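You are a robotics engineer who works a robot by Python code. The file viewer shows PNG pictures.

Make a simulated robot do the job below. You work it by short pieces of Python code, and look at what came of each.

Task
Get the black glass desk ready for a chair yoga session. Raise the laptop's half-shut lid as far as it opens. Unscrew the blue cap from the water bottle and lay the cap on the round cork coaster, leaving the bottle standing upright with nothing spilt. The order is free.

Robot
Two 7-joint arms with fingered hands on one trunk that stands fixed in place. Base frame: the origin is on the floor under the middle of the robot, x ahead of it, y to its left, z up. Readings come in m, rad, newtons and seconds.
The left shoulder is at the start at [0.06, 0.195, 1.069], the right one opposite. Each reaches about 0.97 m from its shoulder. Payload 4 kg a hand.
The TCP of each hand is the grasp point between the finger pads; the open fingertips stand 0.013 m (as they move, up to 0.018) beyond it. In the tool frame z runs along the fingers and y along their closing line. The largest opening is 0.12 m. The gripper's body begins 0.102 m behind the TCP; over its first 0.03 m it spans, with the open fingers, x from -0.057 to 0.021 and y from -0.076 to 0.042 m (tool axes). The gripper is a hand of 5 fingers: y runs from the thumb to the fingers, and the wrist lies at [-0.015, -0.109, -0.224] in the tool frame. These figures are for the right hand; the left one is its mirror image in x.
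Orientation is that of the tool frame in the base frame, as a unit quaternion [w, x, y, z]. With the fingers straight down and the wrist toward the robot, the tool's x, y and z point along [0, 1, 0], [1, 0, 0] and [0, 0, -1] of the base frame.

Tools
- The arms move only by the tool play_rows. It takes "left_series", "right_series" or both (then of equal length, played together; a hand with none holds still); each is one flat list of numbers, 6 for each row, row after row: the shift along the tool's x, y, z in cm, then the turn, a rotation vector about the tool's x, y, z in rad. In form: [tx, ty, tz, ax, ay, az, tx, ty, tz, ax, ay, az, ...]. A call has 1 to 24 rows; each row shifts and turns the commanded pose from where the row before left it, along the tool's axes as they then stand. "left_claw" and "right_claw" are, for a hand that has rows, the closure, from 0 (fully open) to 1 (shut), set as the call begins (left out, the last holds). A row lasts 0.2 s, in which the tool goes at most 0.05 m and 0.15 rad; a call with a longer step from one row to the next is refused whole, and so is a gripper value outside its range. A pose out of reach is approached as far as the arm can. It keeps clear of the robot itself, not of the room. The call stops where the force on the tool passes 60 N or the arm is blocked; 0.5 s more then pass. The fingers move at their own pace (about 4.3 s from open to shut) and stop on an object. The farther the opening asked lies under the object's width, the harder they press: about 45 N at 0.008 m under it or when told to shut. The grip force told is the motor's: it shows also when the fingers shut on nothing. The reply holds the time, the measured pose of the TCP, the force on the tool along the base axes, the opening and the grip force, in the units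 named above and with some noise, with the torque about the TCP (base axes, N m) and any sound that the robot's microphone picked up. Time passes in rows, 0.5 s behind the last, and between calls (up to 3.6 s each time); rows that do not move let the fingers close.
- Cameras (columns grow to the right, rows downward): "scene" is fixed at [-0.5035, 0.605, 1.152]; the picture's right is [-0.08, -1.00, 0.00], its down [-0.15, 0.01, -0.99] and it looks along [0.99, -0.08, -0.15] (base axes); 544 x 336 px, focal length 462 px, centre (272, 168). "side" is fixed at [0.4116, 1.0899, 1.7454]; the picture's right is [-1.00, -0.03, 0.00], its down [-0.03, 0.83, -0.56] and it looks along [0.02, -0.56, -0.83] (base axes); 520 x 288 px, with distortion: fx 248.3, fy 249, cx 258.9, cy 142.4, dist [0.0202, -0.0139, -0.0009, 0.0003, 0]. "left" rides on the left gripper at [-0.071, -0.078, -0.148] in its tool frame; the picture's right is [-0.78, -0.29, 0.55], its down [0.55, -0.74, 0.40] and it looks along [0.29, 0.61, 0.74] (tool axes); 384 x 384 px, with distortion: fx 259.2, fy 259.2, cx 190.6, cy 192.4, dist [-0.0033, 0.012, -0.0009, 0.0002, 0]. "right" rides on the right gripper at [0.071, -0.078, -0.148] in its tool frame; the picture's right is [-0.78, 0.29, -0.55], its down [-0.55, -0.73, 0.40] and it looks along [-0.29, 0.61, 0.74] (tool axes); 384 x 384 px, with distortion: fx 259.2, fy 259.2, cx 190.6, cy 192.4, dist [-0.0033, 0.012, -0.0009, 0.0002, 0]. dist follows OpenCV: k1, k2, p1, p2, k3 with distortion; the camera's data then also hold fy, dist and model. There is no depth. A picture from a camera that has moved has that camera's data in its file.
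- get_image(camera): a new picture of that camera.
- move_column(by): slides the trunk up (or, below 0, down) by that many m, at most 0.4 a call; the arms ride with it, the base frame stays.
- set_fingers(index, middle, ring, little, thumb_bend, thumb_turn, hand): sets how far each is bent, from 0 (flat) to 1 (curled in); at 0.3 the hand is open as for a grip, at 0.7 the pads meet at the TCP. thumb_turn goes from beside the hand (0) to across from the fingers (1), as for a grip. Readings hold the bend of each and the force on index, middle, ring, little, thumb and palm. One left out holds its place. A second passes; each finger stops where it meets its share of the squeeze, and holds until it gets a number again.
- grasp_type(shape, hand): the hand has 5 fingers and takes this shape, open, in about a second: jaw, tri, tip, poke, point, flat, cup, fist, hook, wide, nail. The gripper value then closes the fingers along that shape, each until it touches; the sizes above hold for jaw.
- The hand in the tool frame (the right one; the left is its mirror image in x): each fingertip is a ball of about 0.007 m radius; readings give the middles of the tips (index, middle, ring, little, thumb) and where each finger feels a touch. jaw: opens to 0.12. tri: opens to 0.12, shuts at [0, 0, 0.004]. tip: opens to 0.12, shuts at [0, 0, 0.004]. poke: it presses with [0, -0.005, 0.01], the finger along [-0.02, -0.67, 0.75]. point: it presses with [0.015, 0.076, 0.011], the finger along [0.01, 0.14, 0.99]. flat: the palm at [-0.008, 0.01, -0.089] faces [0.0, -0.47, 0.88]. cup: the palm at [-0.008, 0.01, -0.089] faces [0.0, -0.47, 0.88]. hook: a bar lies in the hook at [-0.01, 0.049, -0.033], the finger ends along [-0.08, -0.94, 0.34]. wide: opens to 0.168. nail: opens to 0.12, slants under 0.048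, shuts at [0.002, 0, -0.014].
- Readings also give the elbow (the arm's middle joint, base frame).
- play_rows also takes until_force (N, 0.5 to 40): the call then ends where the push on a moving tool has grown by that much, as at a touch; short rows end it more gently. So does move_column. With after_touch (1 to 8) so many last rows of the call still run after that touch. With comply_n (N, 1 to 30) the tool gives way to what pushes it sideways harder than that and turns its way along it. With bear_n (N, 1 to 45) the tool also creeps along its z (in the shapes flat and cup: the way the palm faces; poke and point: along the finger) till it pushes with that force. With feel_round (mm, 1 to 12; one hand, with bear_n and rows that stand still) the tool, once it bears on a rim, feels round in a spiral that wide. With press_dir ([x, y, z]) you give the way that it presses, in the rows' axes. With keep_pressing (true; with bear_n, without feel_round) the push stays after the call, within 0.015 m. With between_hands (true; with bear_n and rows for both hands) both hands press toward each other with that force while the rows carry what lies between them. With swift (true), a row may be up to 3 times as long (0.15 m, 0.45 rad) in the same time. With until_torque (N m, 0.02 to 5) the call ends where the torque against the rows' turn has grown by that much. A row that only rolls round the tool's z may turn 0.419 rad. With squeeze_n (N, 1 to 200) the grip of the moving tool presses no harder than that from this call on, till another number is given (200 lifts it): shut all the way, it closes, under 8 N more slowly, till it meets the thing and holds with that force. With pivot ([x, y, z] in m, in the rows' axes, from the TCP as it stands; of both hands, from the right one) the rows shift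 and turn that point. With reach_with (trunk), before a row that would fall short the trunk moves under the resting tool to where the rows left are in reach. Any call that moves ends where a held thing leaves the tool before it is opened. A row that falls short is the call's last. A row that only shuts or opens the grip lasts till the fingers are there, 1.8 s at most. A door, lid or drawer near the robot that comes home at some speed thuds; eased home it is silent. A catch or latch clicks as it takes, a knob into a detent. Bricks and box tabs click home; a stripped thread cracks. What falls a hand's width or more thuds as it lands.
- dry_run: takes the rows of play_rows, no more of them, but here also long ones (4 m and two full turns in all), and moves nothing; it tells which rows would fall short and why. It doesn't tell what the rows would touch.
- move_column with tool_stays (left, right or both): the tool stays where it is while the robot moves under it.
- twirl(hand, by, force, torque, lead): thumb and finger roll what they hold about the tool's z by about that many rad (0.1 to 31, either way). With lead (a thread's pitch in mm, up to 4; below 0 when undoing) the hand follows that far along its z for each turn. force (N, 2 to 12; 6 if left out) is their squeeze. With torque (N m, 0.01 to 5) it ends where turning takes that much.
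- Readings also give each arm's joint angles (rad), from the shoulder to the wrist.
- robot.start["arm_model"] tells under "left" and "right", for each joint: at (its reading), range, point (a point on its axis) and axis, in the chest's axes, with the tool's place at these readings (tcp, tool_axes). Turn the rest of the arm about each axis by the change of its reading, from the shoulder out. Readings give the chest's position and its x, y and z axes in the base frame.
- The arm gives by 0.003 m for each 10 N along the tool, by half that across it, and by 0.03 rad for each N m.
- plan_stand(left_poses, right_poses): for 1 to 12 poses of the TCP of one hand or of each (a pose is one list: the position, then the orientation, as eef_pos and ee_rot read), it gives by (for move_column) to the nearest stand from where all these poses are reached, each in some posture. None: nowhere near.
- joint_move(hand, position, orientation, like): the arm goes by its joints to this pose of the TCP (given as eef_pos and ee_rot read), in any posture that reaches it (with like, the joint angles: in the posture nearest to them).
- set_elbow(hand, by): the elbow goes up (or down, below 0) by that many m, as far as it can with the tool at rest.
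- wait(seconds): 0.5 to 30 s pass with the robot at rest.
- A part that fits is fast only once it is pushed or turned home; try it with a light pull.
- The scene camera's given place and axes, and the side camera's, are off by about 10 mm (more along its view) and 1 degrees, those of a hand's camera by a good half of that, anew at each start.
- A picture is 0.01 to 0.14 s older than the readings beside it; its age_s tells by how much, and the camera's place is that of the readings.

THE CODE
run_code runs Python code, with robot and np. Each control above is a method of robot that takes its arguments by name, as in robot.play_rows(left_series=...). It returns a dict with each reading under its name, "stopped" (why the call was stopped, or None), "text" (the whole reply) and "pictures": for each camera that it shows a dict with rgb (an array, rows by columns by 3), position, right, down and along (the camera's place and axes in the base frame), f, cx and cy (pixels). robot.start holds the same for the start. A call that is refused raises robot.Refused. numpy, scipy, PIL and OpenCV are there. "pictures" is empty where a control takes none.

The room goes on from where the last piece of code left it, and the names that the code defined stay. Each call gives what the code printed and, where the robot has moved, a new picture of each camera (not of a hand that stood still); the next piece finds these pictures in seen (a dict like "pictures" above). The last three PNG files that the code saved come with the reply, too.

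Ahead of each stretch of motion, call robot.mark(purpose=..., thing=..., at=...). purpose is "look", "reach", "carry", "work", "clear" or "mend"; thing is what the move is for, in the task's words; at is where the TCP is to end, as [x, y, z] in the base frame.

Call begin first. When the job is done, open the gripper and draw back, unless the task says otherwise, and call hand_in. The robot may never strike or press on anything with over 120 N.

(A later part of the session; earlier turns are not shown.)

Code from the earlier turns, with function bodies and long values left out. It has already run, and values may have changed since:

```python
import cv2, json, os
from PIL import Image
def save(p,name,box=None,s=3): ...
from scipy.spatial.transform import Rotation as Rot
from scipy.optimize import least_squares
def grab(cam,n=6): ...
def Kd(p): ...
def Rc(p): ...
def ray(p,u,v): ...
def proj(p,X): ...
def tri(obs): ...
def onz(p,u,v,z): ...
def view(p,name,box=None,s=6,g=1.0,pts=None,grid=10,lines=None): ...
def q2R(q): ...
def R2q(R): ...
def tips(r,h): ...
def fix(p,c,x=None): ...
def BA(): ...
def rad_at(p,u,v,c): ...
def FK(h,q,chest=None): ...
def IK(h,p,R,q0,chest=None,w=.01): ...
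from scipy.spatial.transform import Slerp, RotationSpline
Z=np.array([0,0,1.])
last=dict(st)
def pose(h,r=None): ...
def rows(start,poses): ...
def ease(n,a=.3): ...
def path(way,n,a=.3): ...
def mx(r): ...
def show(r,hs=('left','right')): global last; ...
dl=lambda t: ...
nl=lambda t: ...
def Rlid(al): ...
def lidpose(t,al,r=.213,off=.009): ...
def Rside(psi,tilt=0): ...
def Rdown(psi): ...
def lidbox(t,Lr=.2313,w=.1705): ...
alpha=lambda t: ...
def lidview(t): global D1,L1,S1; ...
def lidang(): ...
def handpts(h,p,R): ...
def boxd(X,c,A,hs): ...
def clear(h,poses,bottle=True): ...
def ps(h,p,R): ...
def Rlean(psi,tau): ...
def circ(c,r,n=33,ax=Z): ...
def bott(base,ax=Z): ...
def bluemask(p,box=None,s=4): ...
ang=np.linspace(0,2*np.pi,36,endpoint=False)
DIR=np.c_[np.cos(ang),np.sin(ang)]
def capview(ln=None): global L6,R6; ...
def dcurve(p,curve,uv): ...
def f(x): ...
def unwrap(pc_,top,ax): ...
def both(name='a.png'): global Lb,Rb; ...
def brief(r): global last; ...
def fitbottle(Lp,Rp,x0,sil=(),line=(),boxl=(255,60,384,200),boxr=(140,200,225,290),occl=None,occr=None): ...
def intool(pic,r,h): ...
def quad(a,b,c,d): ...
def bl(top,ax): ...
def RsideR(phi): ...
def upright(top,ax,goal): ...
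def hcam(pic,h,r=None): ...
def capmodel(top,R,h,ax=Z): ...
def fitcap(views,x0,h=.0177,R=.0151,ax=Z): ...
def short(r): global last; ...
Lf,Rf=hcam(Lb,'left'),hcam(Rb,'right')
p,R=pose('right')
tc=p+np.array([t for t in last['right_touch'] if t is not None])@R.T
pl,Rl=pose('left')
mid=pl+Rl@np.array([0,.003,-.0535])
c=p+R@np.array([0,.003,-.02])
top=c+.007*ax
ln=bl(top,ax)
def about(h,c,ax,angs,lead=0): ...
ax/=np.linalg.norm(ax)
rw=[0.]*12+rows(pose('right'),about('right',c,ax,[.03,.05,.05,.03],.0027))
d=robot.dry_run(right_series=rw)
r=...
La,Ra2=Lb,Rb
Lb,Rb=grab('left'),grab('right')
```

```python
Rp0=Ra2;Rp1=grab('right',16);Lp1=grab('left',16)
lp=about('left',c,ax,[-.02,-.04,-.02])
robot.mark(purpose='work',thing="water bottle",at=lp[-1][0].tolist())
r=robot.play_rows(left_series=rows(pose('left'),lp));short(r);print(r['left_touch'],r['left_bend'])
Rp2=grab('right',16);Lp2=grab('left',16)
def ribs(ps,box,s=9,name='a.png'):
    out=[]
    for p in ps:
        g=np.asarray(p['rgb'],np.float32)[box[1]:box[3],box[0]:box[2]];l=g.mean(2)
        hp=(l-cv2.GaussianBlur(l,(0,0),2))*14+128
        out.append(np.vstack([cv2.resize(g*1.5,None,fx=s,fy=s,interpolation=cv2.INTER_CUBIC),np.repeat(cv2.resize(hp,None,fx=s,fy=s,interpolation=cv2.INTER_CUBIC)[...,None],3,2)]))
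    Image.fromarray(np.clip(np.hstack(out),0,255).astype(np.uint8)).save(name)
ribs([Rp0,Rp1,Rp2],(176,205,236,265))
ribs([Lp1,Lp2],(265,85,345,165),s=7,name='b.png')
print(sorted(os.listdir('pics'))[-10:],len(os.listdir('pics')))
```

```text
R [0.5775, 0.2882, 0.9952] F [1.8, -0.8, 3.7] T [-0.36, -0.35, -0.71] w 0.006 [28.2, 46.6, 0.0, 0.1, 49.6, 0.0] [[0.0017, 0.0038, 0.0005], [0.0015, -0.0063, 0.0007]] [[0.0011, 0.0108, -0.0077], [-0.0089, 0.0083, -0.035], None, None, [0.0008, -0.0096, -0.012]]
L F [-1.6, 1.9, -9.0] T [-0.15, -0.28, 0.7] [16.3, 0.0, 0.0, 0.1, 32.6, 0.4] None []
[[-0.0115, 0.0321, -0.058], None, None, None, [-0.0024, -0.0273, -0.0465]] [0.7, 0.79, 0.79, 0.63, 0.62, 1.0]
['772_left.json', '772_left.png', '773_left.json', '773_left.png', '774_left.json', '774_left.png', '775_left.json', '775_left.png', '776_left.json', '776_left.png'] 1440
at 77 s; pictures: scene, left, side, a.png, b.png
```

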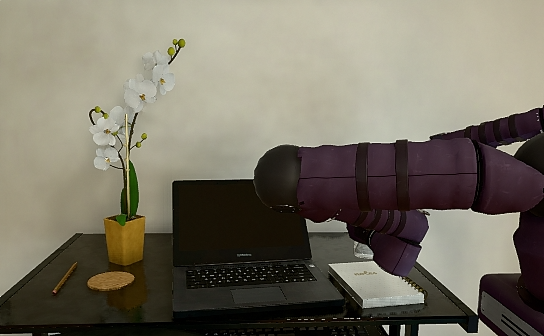

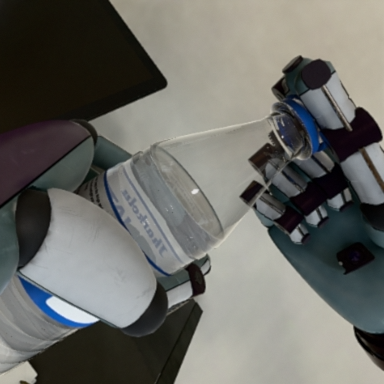

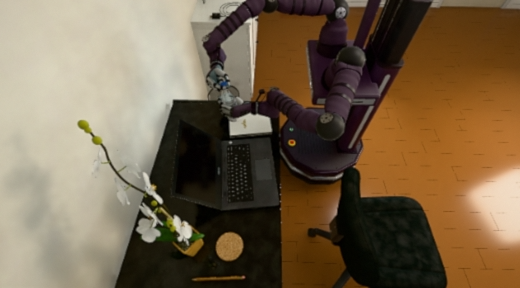

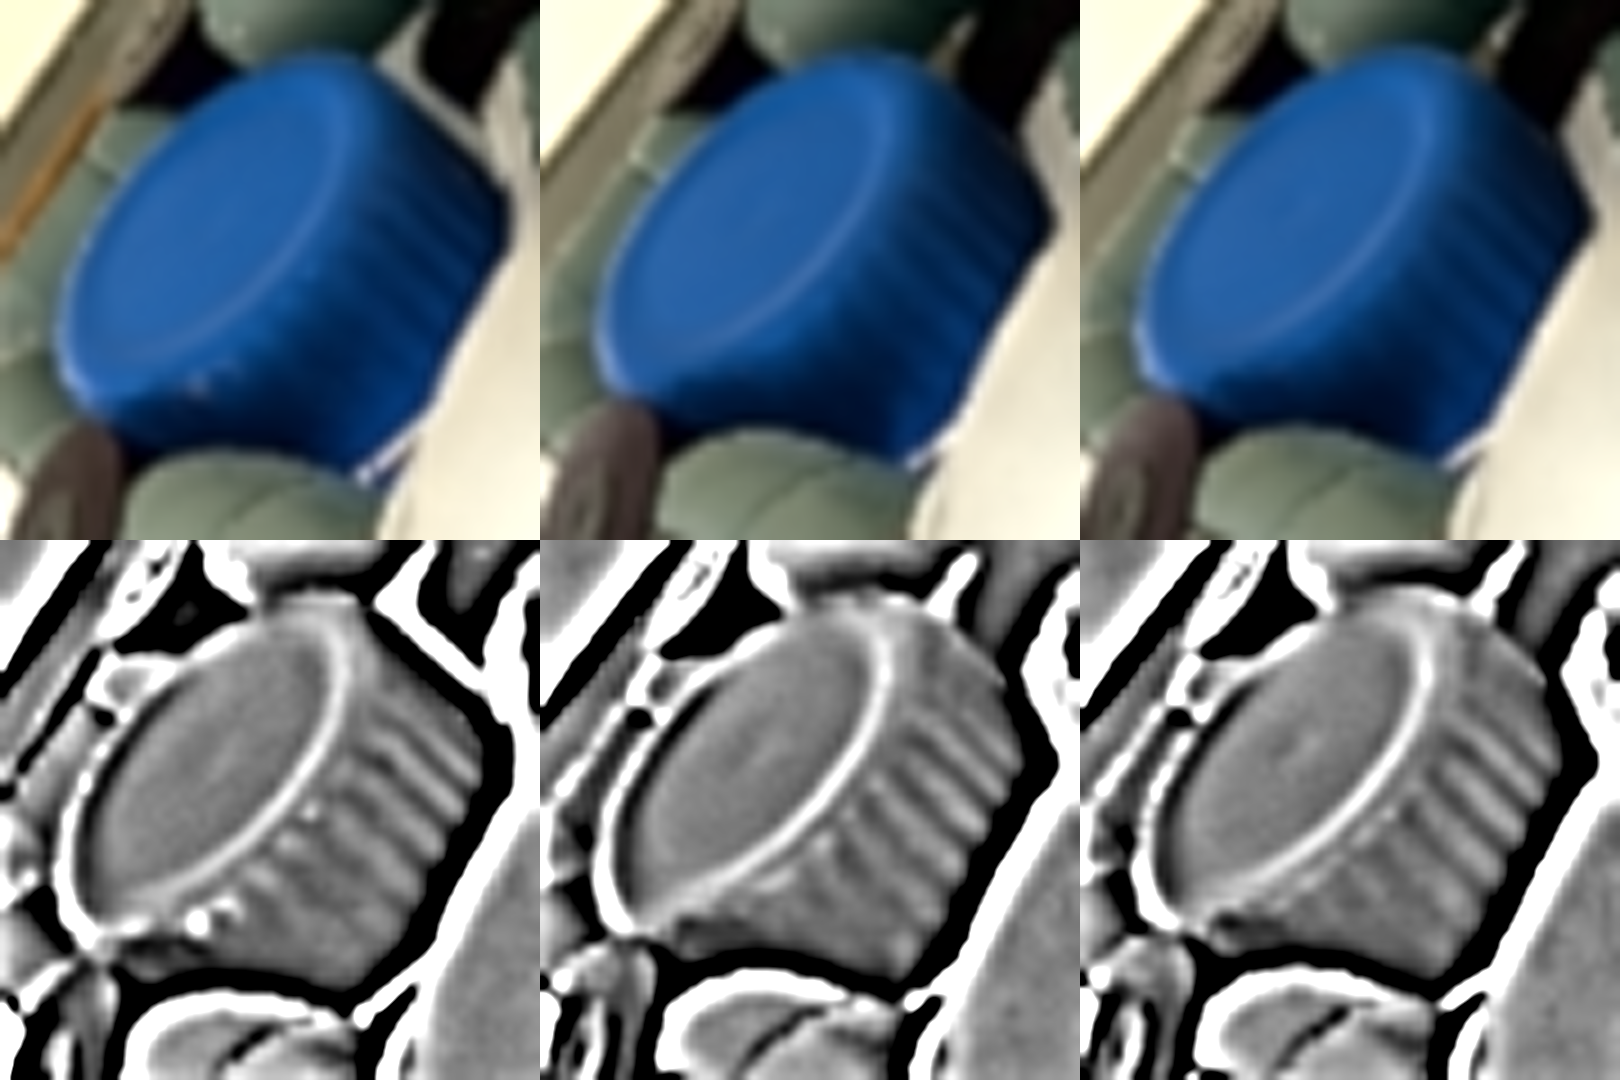

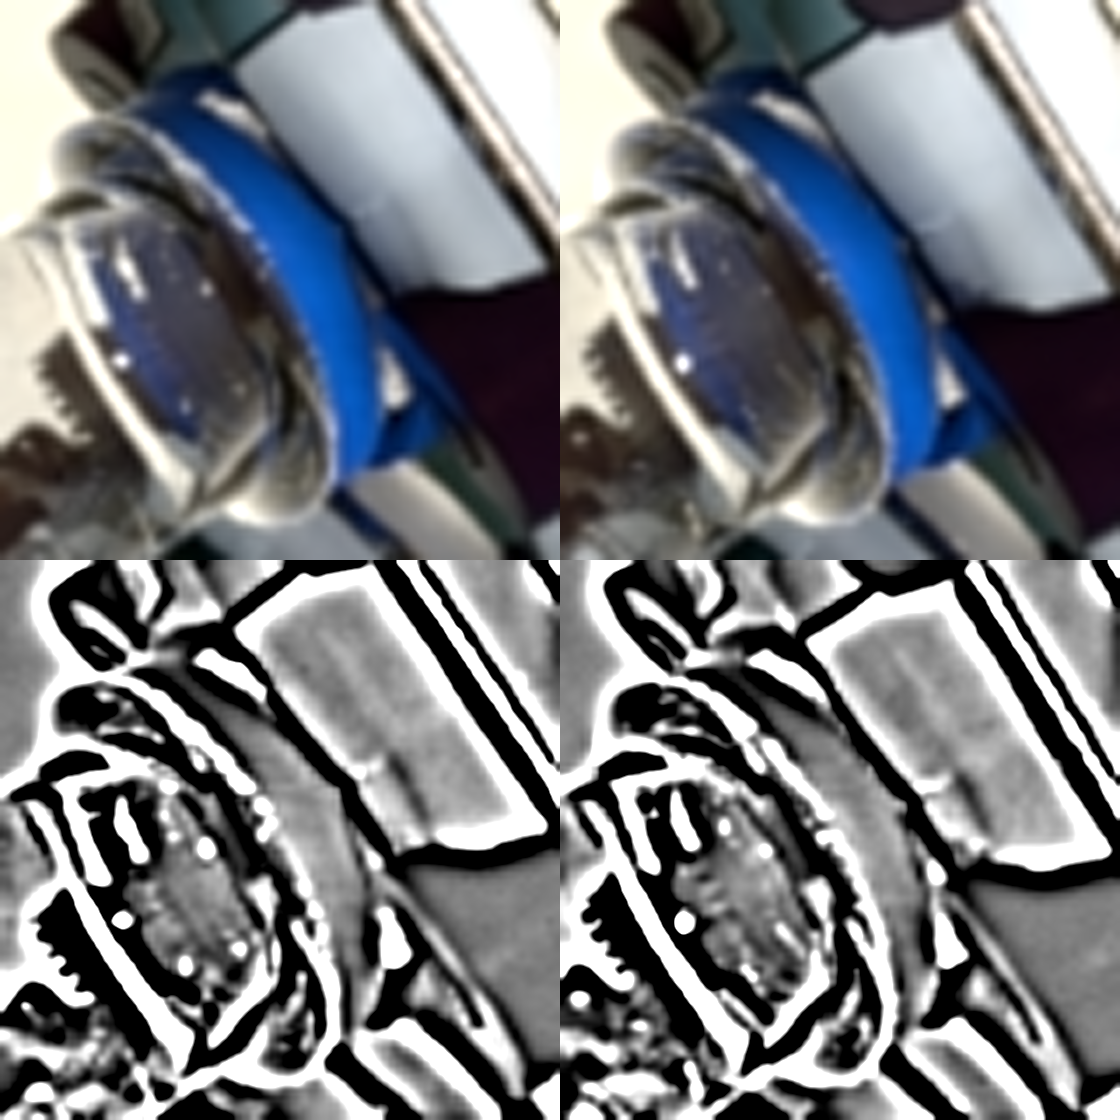

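```python
def shift(a,b,box):
    A=np.asarray(a['rgb'],np.float32).mean(2)[box[1]:box[3],box[0]:box[2]];Bm=np.asarray(b['rgb'],np.float32).mean(2)[box[1]:box[3],box[0]:box[2]]
    try:
        cc,Wm=cv2.findTransformECC(A,Bm,np.eye(2,3,dtype=np.float32),cv2.MOTION_TRANSLATION,(3,100,1e-5),None,1);return Wm[:,2].round(2),round(cc,2)
    except Exception as ex: return None
for nm,box in [('patch corner',(35,292,65,312)),('near text',(88,182,104,200)),('far text',(125,195,165,255)),('flange',(270,100,295,150))]:
    print(nm,shift(La,Lp1,box),shift(Lp1,Lp2,box))
for nm,box in [('ribs',(214,224,226,244)),('captop',(190,212,218,244))]:
    print(nm,shift(Rp0,Rp1,box),shift(Rp1,Rp2,box))
o=[cv2.resize(np.asarray(p['rgb'],np.float32)[165:335,20:190],None,fx=3.5,fy=3.5,interpolation=cv2.INTER_CUBIC) for p in (La,Lp1,Lp2)]
Image.fromarray(np.clip(np.hstack(o),0,255).astype(np.uint8)).save('a.png')
```

```text
patch corner (array([0.35, 0.25], dtype=float32), 0.97) (array([0.26, 0.21], dtype=float32), 0.98)
near text (array([0.15, 0.02], dtype=float32), 0.98) (array([0.  , 0.11], dtype=float32), 0.99)
far text (array([-0.54, -0.68], dtype=float32), 0.97) (array([-0.64, -0.71], dtype=float32), 0.97)
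flange (array([-0.7 , -0.59], dtype=float32), 0.88) (array([-0.62, -0.2 ], dtype=float32), 0.94)
ribs (array([ 0.37, -2.9 ], dtype=float32), 0.82) (array([0.22, 0.41], dtype=float32), 0.85)
captop (array([0.18, 0.12], dtype=float32), 0.96) (array([-0.09, -0.16], dtype=float32), 0.99)
at 77 s; pictures: a.png
```

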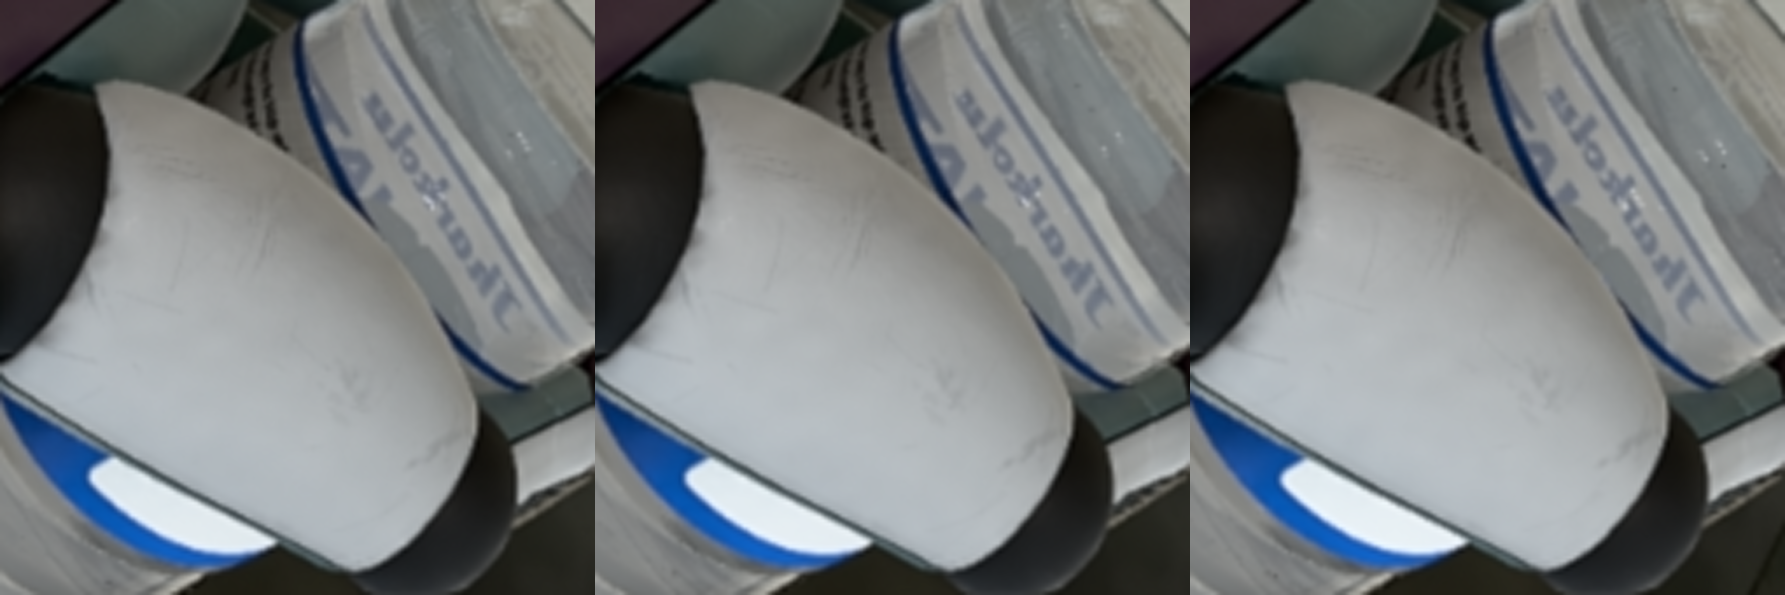

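```python
lp=about('left',c,ax,[-.03,-.05,-.06,-.06,-.05,-.03],.0027)
lp=[(p_-ax*.0008*(i+1)/6,R_) for i,(p_,R_) in enumerate(lp)]
print(clear('left',lp,False))
robot.mark(purpose='work',thing="water bottle",at=lp[-1][0].tolist())
r=robot.play_rows(left_series=rows(pose('left'),lp),until_torque=.6);short(r);print(r['left_touch'],r['left_bend']);print(r['text'].split('\n')[-3:])
Rp1,Lp1=Rp2,Lp2
Rp2=grab('right',12);Lp2=grab('left',12)
for nm,box in [('patch corner',(35,292,65,312)),('far text',(125,195,165,255))]: print(nm,shift(Lp1,Lp2,box))
for nm,box in [('ribs',(214,224,226,244)),('captop',(190,212,218,244))]: print(nm,shift(Rp1,Rp2,box))
quad(Lp1,Rp1,Lp2,Rp2);ribs([Rp1,Rp2],(176,205,236,265),s=7,name='b.png')
```

```text
{'lid': 0.075, 'base': 0.046, 'desk': 0.053, 'nb': 0.028, 'chair': 0.272, 'pot': 0.47, 'flower': 0.493}
R [0.5766, 0.2874, 0.9946] F [2.3, -1.5, 2.7] T [-0.21, -0.41, 0.01] w 0.006 [39.4, 54.8, 0.1, 0.0, 45.9, 0.1] [[0.0017, 0.0038, 0.0005], [0.0015, -0.0063, 0.0007]] [[0.001, 0.0121, -0.0076], [-0.0091, 0.011, -0.0347], None, None, [0.001, -0.0077, -0.0108]]
L F [-1.9, 1.2, -7.0] T [-0.12, -0.15, 0.14] [15.3, 0.1, 0.0, 0.0, 32.5, 0.7] None []
[[-0.0113, 0.0327, -0.0568], None, None, None, [-0.0023, -0.0261, -0.0452]] [0.7, 0.79, 0.79, 0.63, 0.62, 1.0]
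['trunk travel left (down, up): [-0.491, 0.099]', 'chest position: [0.0027, 0.0025, 1.0689]', 'chest axes: [[1.0, 0.0, -0.0025], [0.0, 1.0, -0.0016], [0.0025, 0.0016, 1.0]]']
patch corner (array([-1.05, -0.69], dtype=float32), 0.99)
far text (array([0.93, 1.33], dtype=float32), 0.91)
ribs (array([ 0.07, -1.06], dtype=float32), 0.64)
captop (array([-0.08, -0.27], dtype=float32), 0.98)
at 79 s; pictures: scene, left, side, a.png, b.png
```

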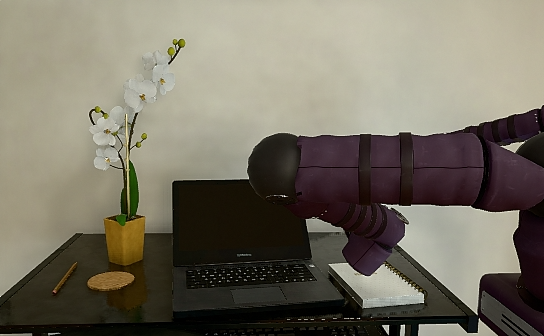

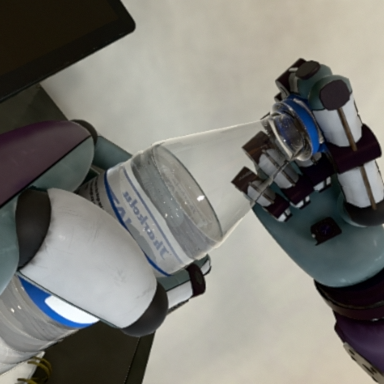

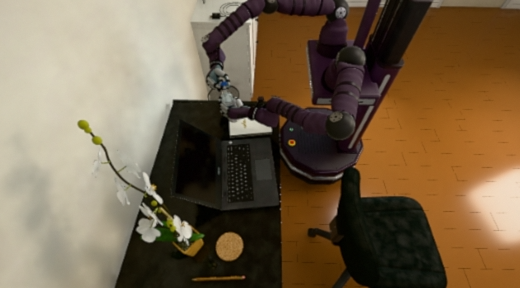

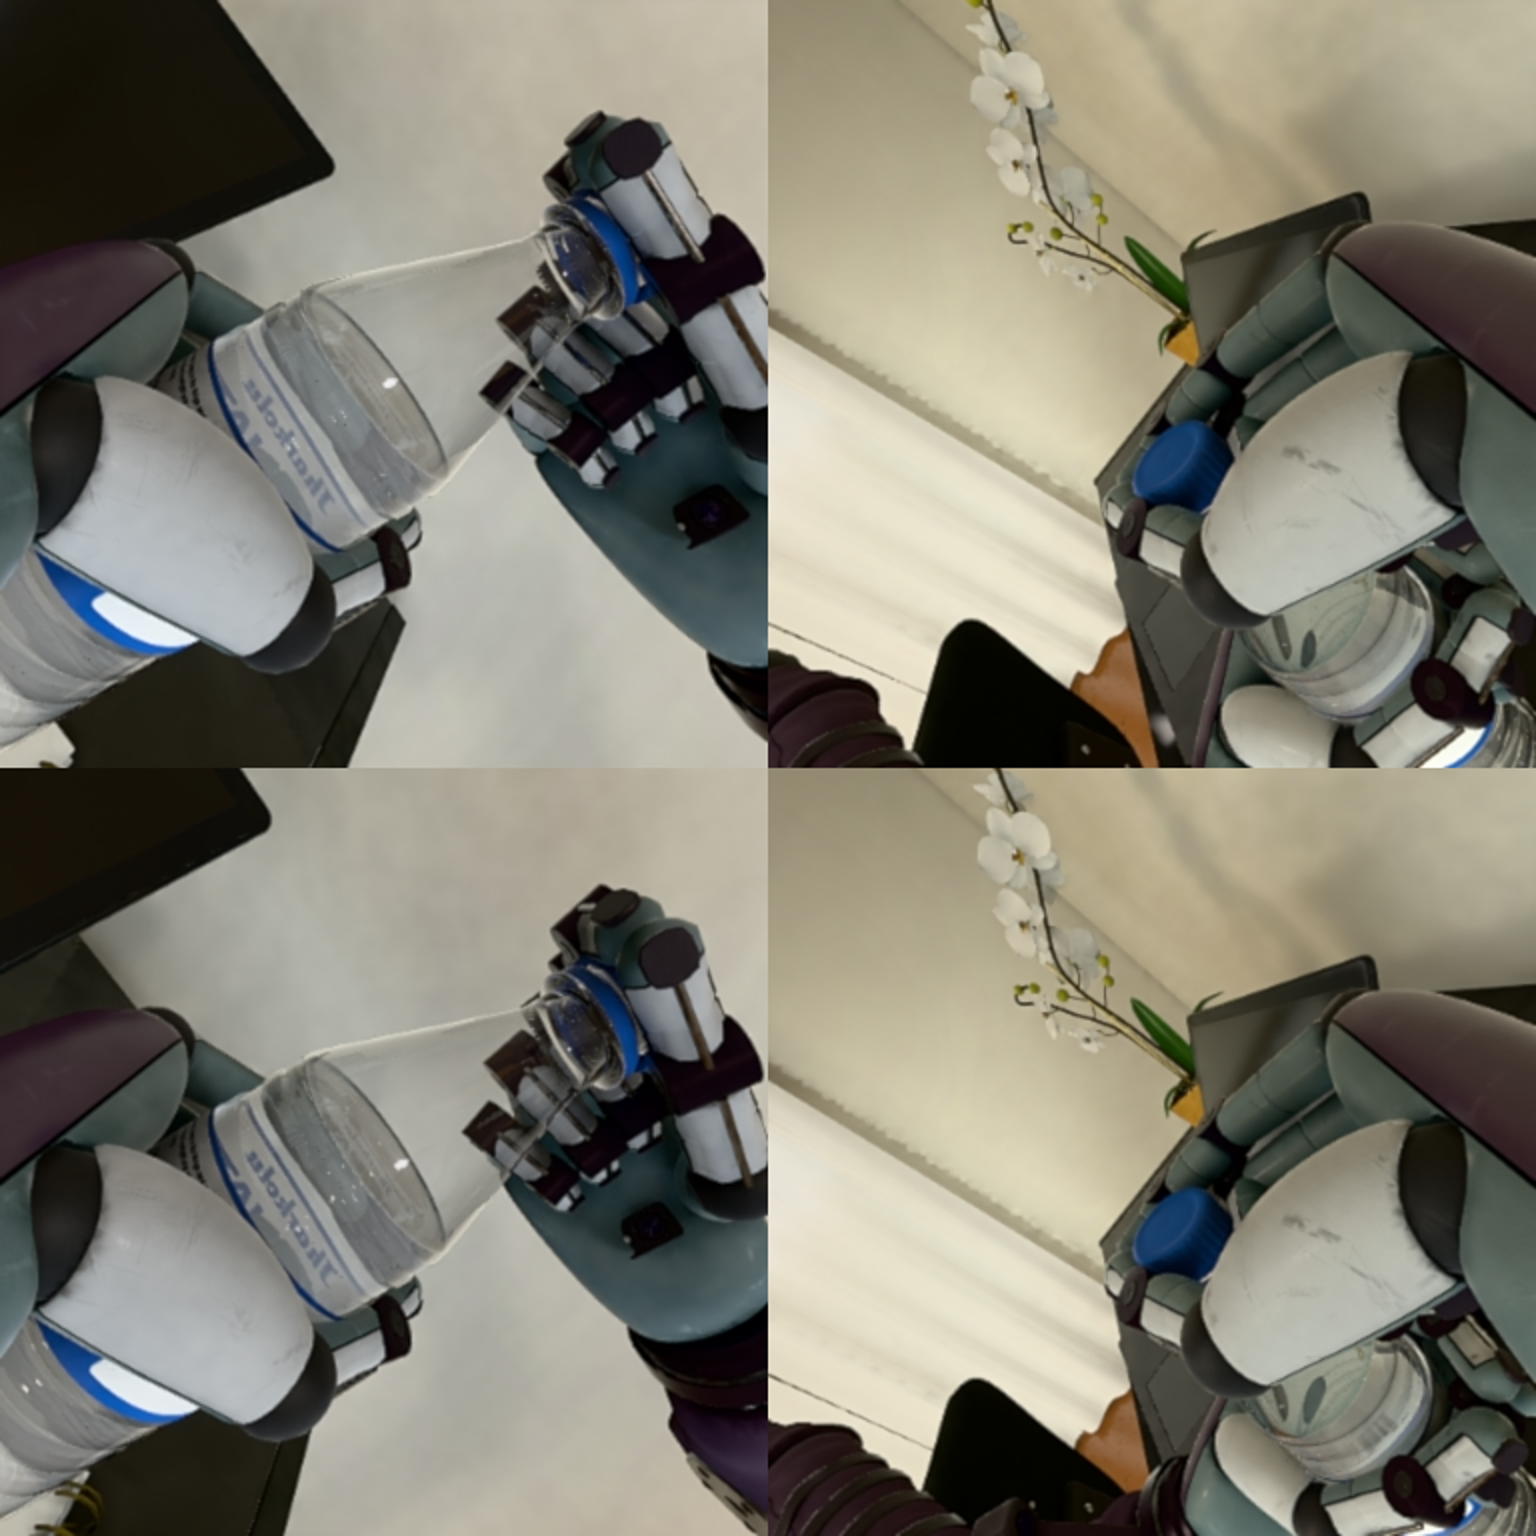

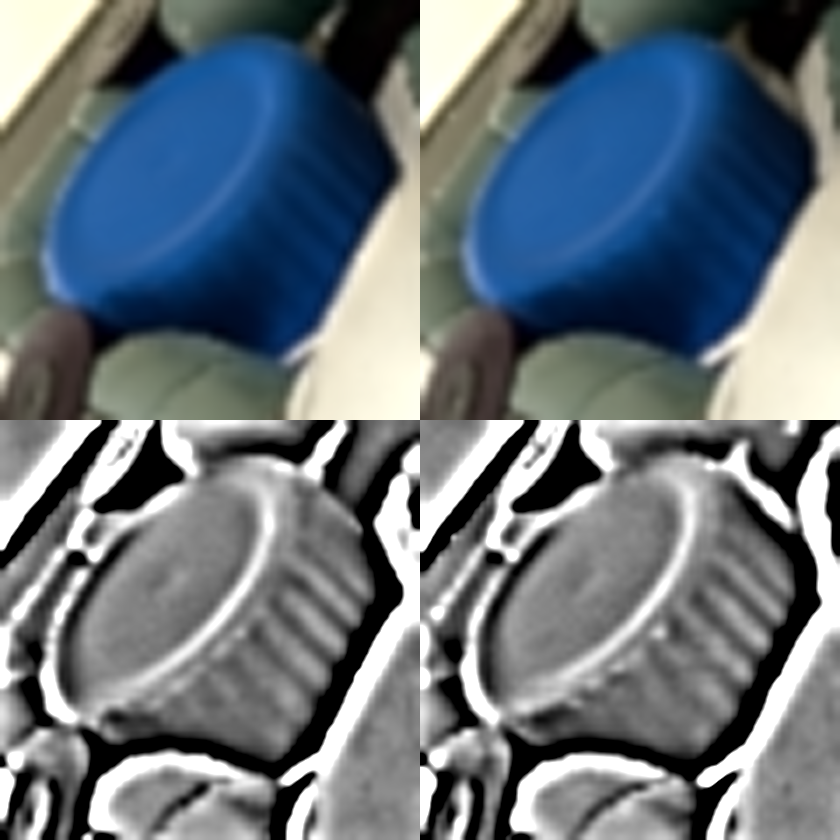

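```python
p,R=pose('right')
Rtop=Rdown(10);hov=np.array([.593,.279,1.035])
sl=Slerp([0,1],Rot.from_matrix([R,Rtop]))
robot.mark(purpose='reach',thing="blue cap",at=hov.tolist())
rp=[(p-R[:,2]*s_,R) for s_ in (0,.0005,.0015,.003,.005,.007,.009)]
p1=rp[-1][0]
rp+=path([(p1,R),(p1-.008*R[:,2]+.02*Z,sl(.12).as_matrix()),(hov+[0,-.004,0],sl(.5).as_matrix()),(hov,Rtop)],17,.2)
rw=rows(pose('right'),rp);print(mx(rw))
d=robot.dry_run(right_series=rw);print(d['text']);assert d['text'].startswith('every row is in reach')
r=robot.play_rows(right_series=rw,right_claw=.55);show(r)
Lb,Rb=grab('left',10),grab('right',10)
Lf,Rf=hcam(Lb,'left'),hcam(Rb,'right');T2=tips(last,'right')[[0,4]]
view(Lf,'a.png',s=3.5,grid=20,g=.7,pts=T2);view(Rf,'b.png',(40,180,240,340),s=6,grid=10,g=.7,pts=T2)
```

```text
(np.float64(0.93), np.float64(0.115), 24)
every row is in reach
right fingertips at the last pose, as now bent (base frame): [[0.597, 0.282, 1.035], [0.592, 0.271, 1.11], [0.593, 0.254, 1.114], [0.594, 0.24, 1.12], [0.587, 0.28, 1.035]]
clock: 85.0
left_eef_pos: [0.6142, 0.2398, 0.8916]
left_ee_rot: [0.666, 0.301, 0.612, -0.301]
left_wrist_force: [0.4, 0.4, -4.7]
left_torque: [-0.2, -0.19, 0.02]
left_grip_width: 0.003
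left_finger_force: 29.4
left_shape: fingers
left_bend: [0.7, 0.8, 0.79, 0.63, 0.62, 1.0]
left_finger forces: [14.5, 13.8, 0.1, 0.0, 31.3, 0.1]
left_fingertips: [[-0.0068, 0.0103, 0.0019], [0.0071, -0.0143, -0.0172], [0.0239, -0.0125, -0.0207], [0.0419, 0.0219, -0.0177], [-0.0052, -0.0082, -0.0006]]
left_touch: [[-0.011, 0.0335, -0.0586], [0.0158, 0.0315, -0.0517], -, -, [-0.0033, -0.0268, -0.046]]
left_joint angles: [-1.758, -1.189, -2.145, 2.262, -0.853, -0.826, 0.675]
left_elbow: [0.152, 0.5338, 1.0629]
right_eef_pos: [0.5936, 0.2796, 1.0366]
right_ee_rot: [-0.006, 0.64, 0.768, -0.003]
right_wrist_force: [-0.3, 0.0, 0.0]
right_torque: [0.02, 0.03, -0.01]
right_grip_width: 0.0561
right_finger_force: 0.2
right_shape: tip
right_bend: [0.52, 0.93, 0.95, 0.96, 0.51, 1.0]
right_finger forces: [0.1, 0.0, 0.0, 0.0, 0.0, 0.0]
right_fingertips: [[-0.0002, 0.0347, 0.0047], [-0.0086, -0.0067, -0.0562], [-0.0238, -0.0102, -0.0669], [-0.0373, -0.0106, -0.0737], [0.0005, -0.0356, 0.0032]]
right_joint angles: [-1.246, 1.11, -0.644, 1.131, -0.073, 0.778, 0.744]
right_elbow: [0.1852, 0.0456, 1.2955]
right joints allow a turn about the tool's z of: [0.873, -1.571]
trunk travel left (down, up): [-0.491, 0.099]
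chest position: [0.0014, 0.0024, 1.0689]
at 85 s; pictures: scene, right, side, a.png, b.png
```

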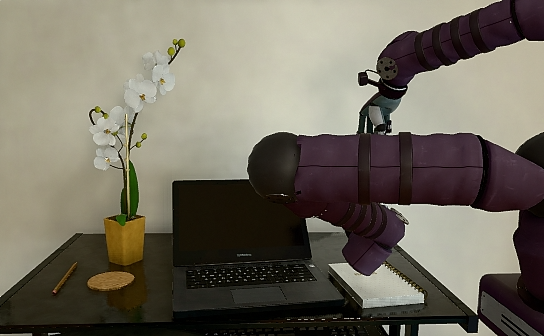

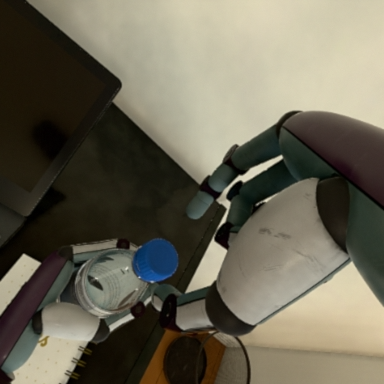

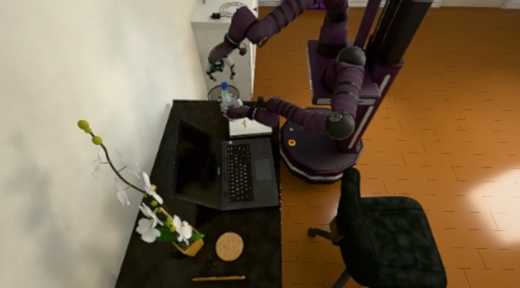

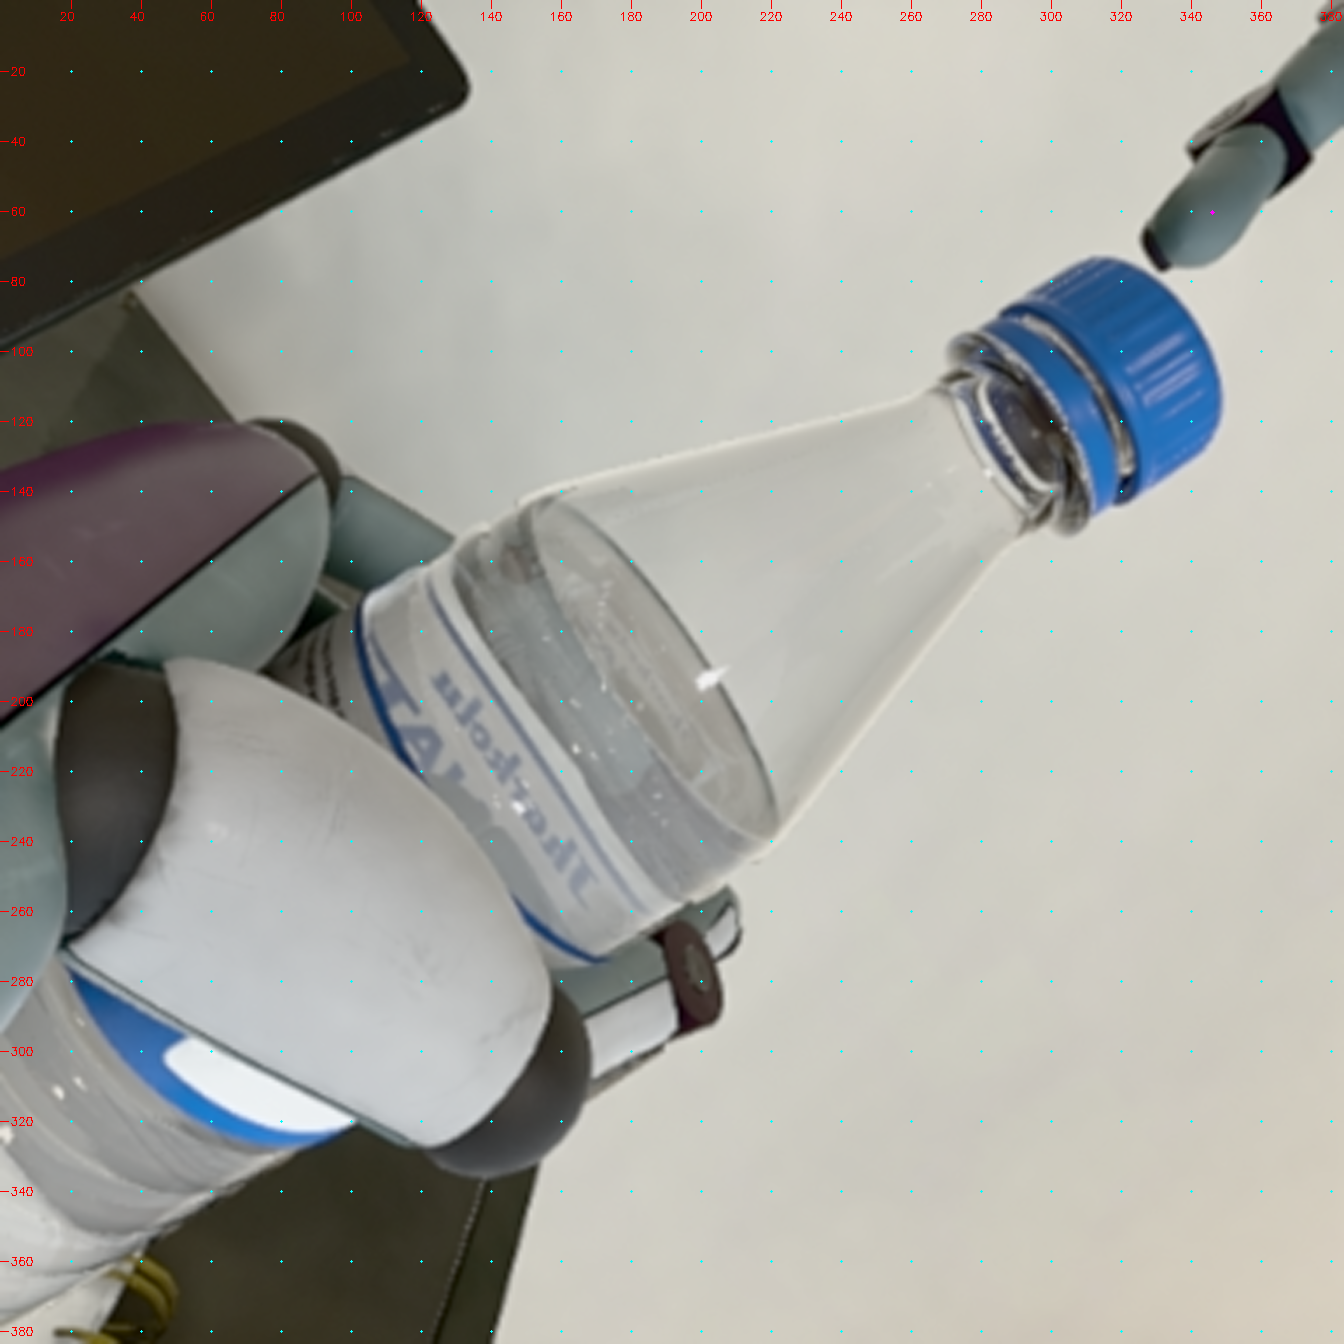

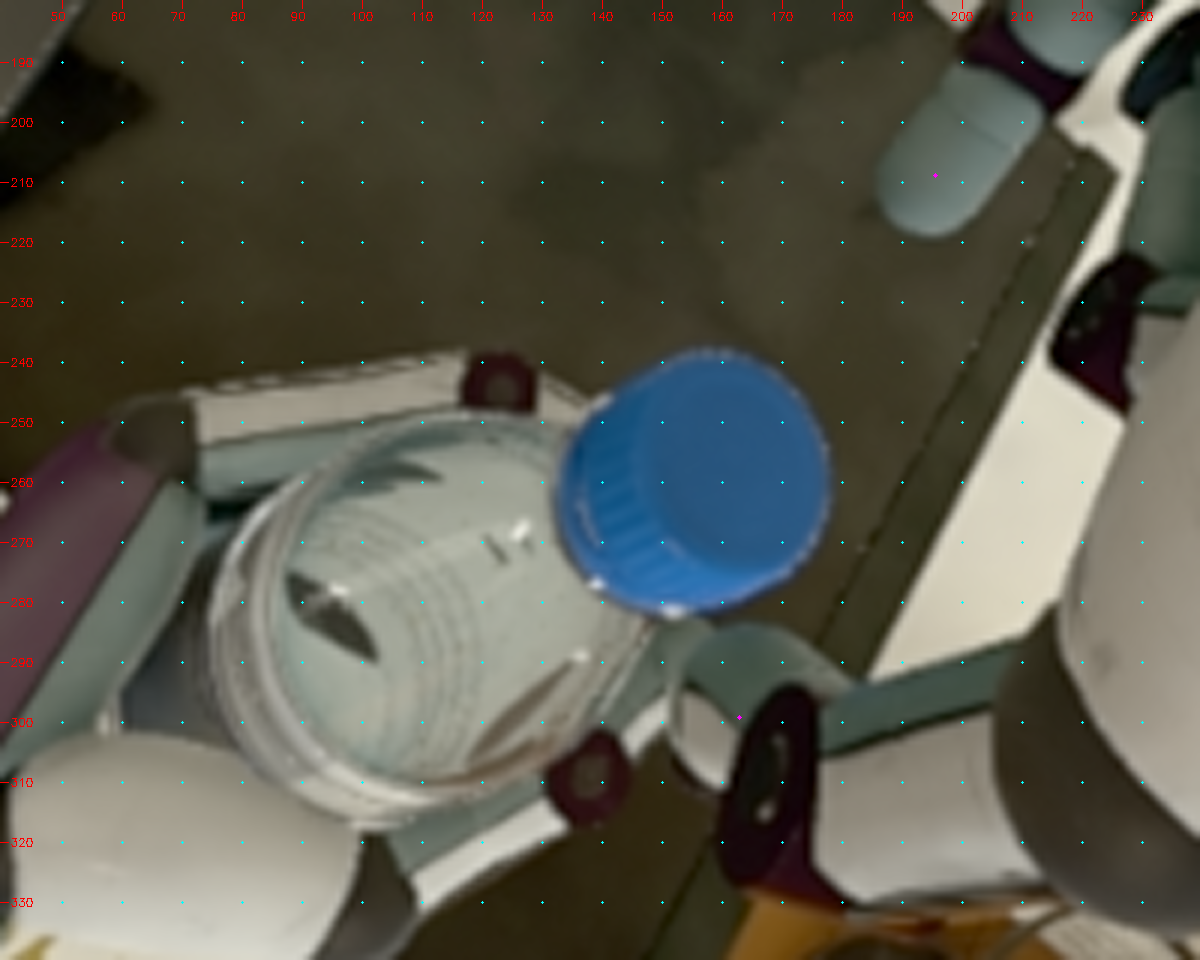

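```python
def fitb(views,x0,sil=(),line=()):
    ms=[np.vstack(bluemask(v[0],v[1])) for v in views]
    w=lambda o:np.ones(36) if o is None else 1.*~(((np.degrees(ang)-o[0])%360)<=(o[1]-o[0])%360)
    def f(x):
        ax=np.r_[x[3:5],1];ax/=np.linalg.norm(ax);top=x[:3]
        r=[.6*w(v[2])*((proj(v[0],capmodel(top,.0151,.0177,ax))@DIR.T).max(0)-(m@DIR.T).max(0)) for v,m in zip(views,ms)]
        for pc_,uv in sil:
            o,d=ray(pc_,*uv);n=np.cross(d,ax);n/=np.linalg.norm(n);r.append([(abs((o-top)@n)-.0325)/.0005])
        for pc_,uv in line:
            o,d=ray(pc_,*uv);c_=top-.106*ax;X=o+d*((c_-o)@ax)/(d@ax);r.append([(np.linalg.norm(X-c_)-.0328)/.001])
        return np.concatenate(r)
    s=least_squares(f,x0,x_scale=[.001]*3+[.01]*2,loss='soft_l1');ax=np.r_[s.x[3:5],1];ax/=np.linalg.norm(ax)
    n=36*len(views);print('fit',s.x,np.std(s.fun[:n]).round(2),s.fun[n:].round(1));return s.x[:3],ax
sil=[(Lf,u) for u in [(82,187),(103,172.5),(20,365),(60,343),(96,323)]]+[(Rf,(61,291)),(Rf,(72,271))]
line=[(Lf,u) for u in [(102.5,176),(103,186),(107,200),(114,214),(148,259),(160,269),(171,274)]]
top12,ax12=fitb([(Lf,(265,65,355,155),(100,200)),(Rf,(125,230,185,290),None)],[.594,.275,1.002,.07,-.08],sil,line)
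p,R=pose('left');print('axis in tool',R.T@ax12,'top in tool',R.T@(top12-p),R.T@(top12-.11*ax12-p))
ln=bl(top12,ax12)
view(Lf,'a.png',s=2.5,lines=ln,grid=0,g=.7);view(Rf,'b.png',(40,180,240,340),s=5,lines=ln,grid=0,g=.7)
tl=upright(top12,ax12,np.array([.59,.28,1.012]));print(tl[0],clear('left',[tl],False))
```

```text
fit [ 0.594   0.2787  1.0019  0.0746 -0.0312] 0.54 [  0.4   0.1  -3.5  -1.4   0.2 -33.8  -3.3   0.9   0.9   0.7  -0.2  -1.6  -1.2  -0.8]
axis in tool [-0.9877  0.0699  0.1399] top in tool [-0.1126  0.0128 -0.0351] [-0.0039  0.0051 -0.0505]
[0.6183 0.2377 0.9048] {'lid': 0.094, 'base': 0.038, 'desk': 0.046, 'nb': 0.021, 'chair': 0.278, 'pot': 0.466, 'flower': 0.5}
at 85 s; pictures: a.png, b.png
```

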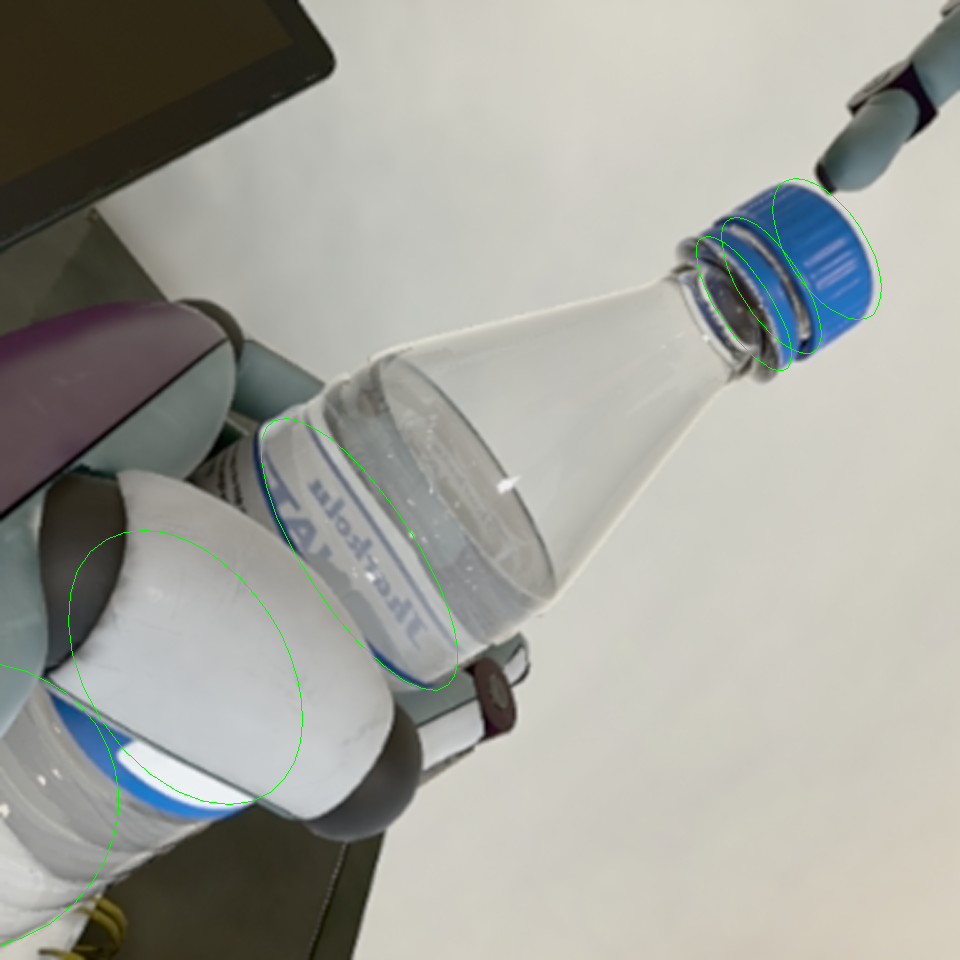

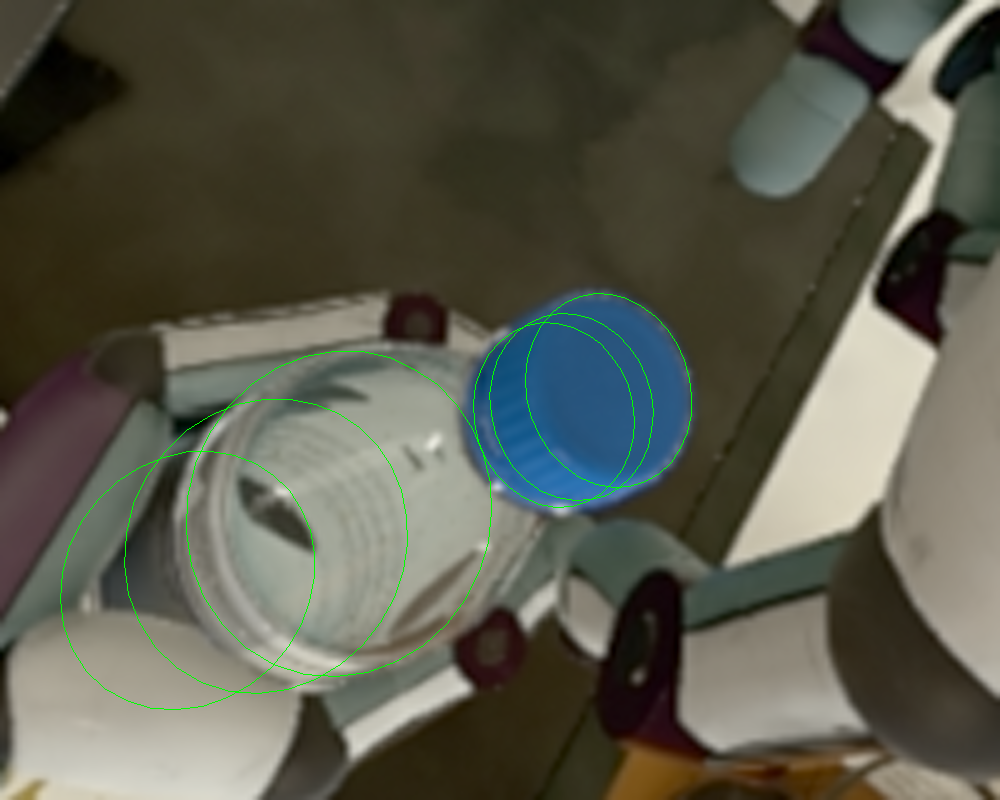

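```python
ax12=np.array([.085,-.04,1]);ax12/=np.linalg.norm(ax12)
goal=np.array([.59,.28,1.013]);tl=upright(top12,ax12,goal)
pc=goal-.0015*Z
lw=rows(pose('left'),path([pose('left'),tl],6));rw=rows(pose('right'),path([pose('right'),(pc,Rtop)],6))
d=robot.dry_run(left_series=lw,right_series=rw);assert d['text'].startswith('every row is in reach')
robot.mark(purpose='reach',thing="blue cap",at=pc.tolist())
r=robot.play_rows(left_series=lw,right_series=rw,right_claw=.62,squeeze_n=24);brief(r)
def capview2(x0,occl=None,occr=None,h=.0177):
    global Lb,Rb,Lf,Rf
    Lb,Rb=grab('left',8),grab('right',8)
    Lf,Rf=hcam(Lb,'left'),hcam(Rb,'right');T2=tips(last,'right')[[0,4]]
    top=fitcap([(Lf,(265,45,370,160),occl),(Rf,(140,210,215,290),occr)],x0,h=h)
    p,R=pose('right');print('top in right tool',R.T@(top-p))
    ln=bl(top,Z)[3:5]+[T2,np.array([top,top-.012*Z])]
    view(Lf,'a.png',(244,30,384,190),s=5,lines=ln,g=.7,pts=T2);view(Rf,'b.png',(120,190,240,330),s=6,lines=ln,g=.7,pts=T2)
    return top
top13=capview2(goal,(100,200))
```

```text
clock: 86.7
left_eef_pos: [0.6191, 0.238, 0.9078]
left_ee_rot: [0.697, 0.302, 0.577, -0.3]
left_wrist_force: [0.0, 0.0, -4.0]
left_torque: [-0.2, -0.1, -0.02]
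left_grip_width: 0.0034
left_finger_force: 28.3
left_bend: [0.7, 0.8, 0.79, 0.63, 0.62, 0.99]
left_finger forces: [13.8, 13.4, 0.0, 0.1, 30.3, 0.1]
left_fingertips: [[-0.0068, 0.0103, 0.0019], [0.0066, -0.0146, -0.0185], [0.0239, -0.0125, -0.0207], [0.0419, 0.0219, -0.0177], [-0.0052, -0.0082, -0.0006]]
left_touch: [[-0.0115, 0.0329, -0.0583], [0.0168, 0.0313, -0.0515], -, -, [-0.003, -0.0262, -0.0459]]
right_eef_pos: [0.5896, 0.2793, 1.0111]
right_ee_rot: [0.0, 0.644, 0.765, 0.0]
right_wrist_force: [-0.2, -0.1, -0.1]
right_torque: [-0.02, 0.0, -0.01]
right_grip_width: 0.0452
right_finger_force: 0.1
right_bend: [0.55, 0.93, 0.95, 0.96, 0.55, 1.0]
right_finger forces: [0.0, 0.1, 0.2, 0.0, 0.0, 0.0]
right_fingertips: [[0.0, 0.0305, 0.0051], [-0.0086, -0.0067, -0.0562], [-0.0244, -0.0104, -0.065], [-0.0373, -0.0106, -0.0737], [0.0, -0.0314, 0.0037]]
left joints allow a turn about the tool's z of: [5.236, -3.84]
right joints allow a turn about the tool's z of: [0.873, -1.745]
cap [0.59   0.28   1.0147] rms 1.87
top in right tool [ 0.0007  0.0005 -0.0036]
at 87 s; pictures: scene, right, left, side, a.png, b.png
```

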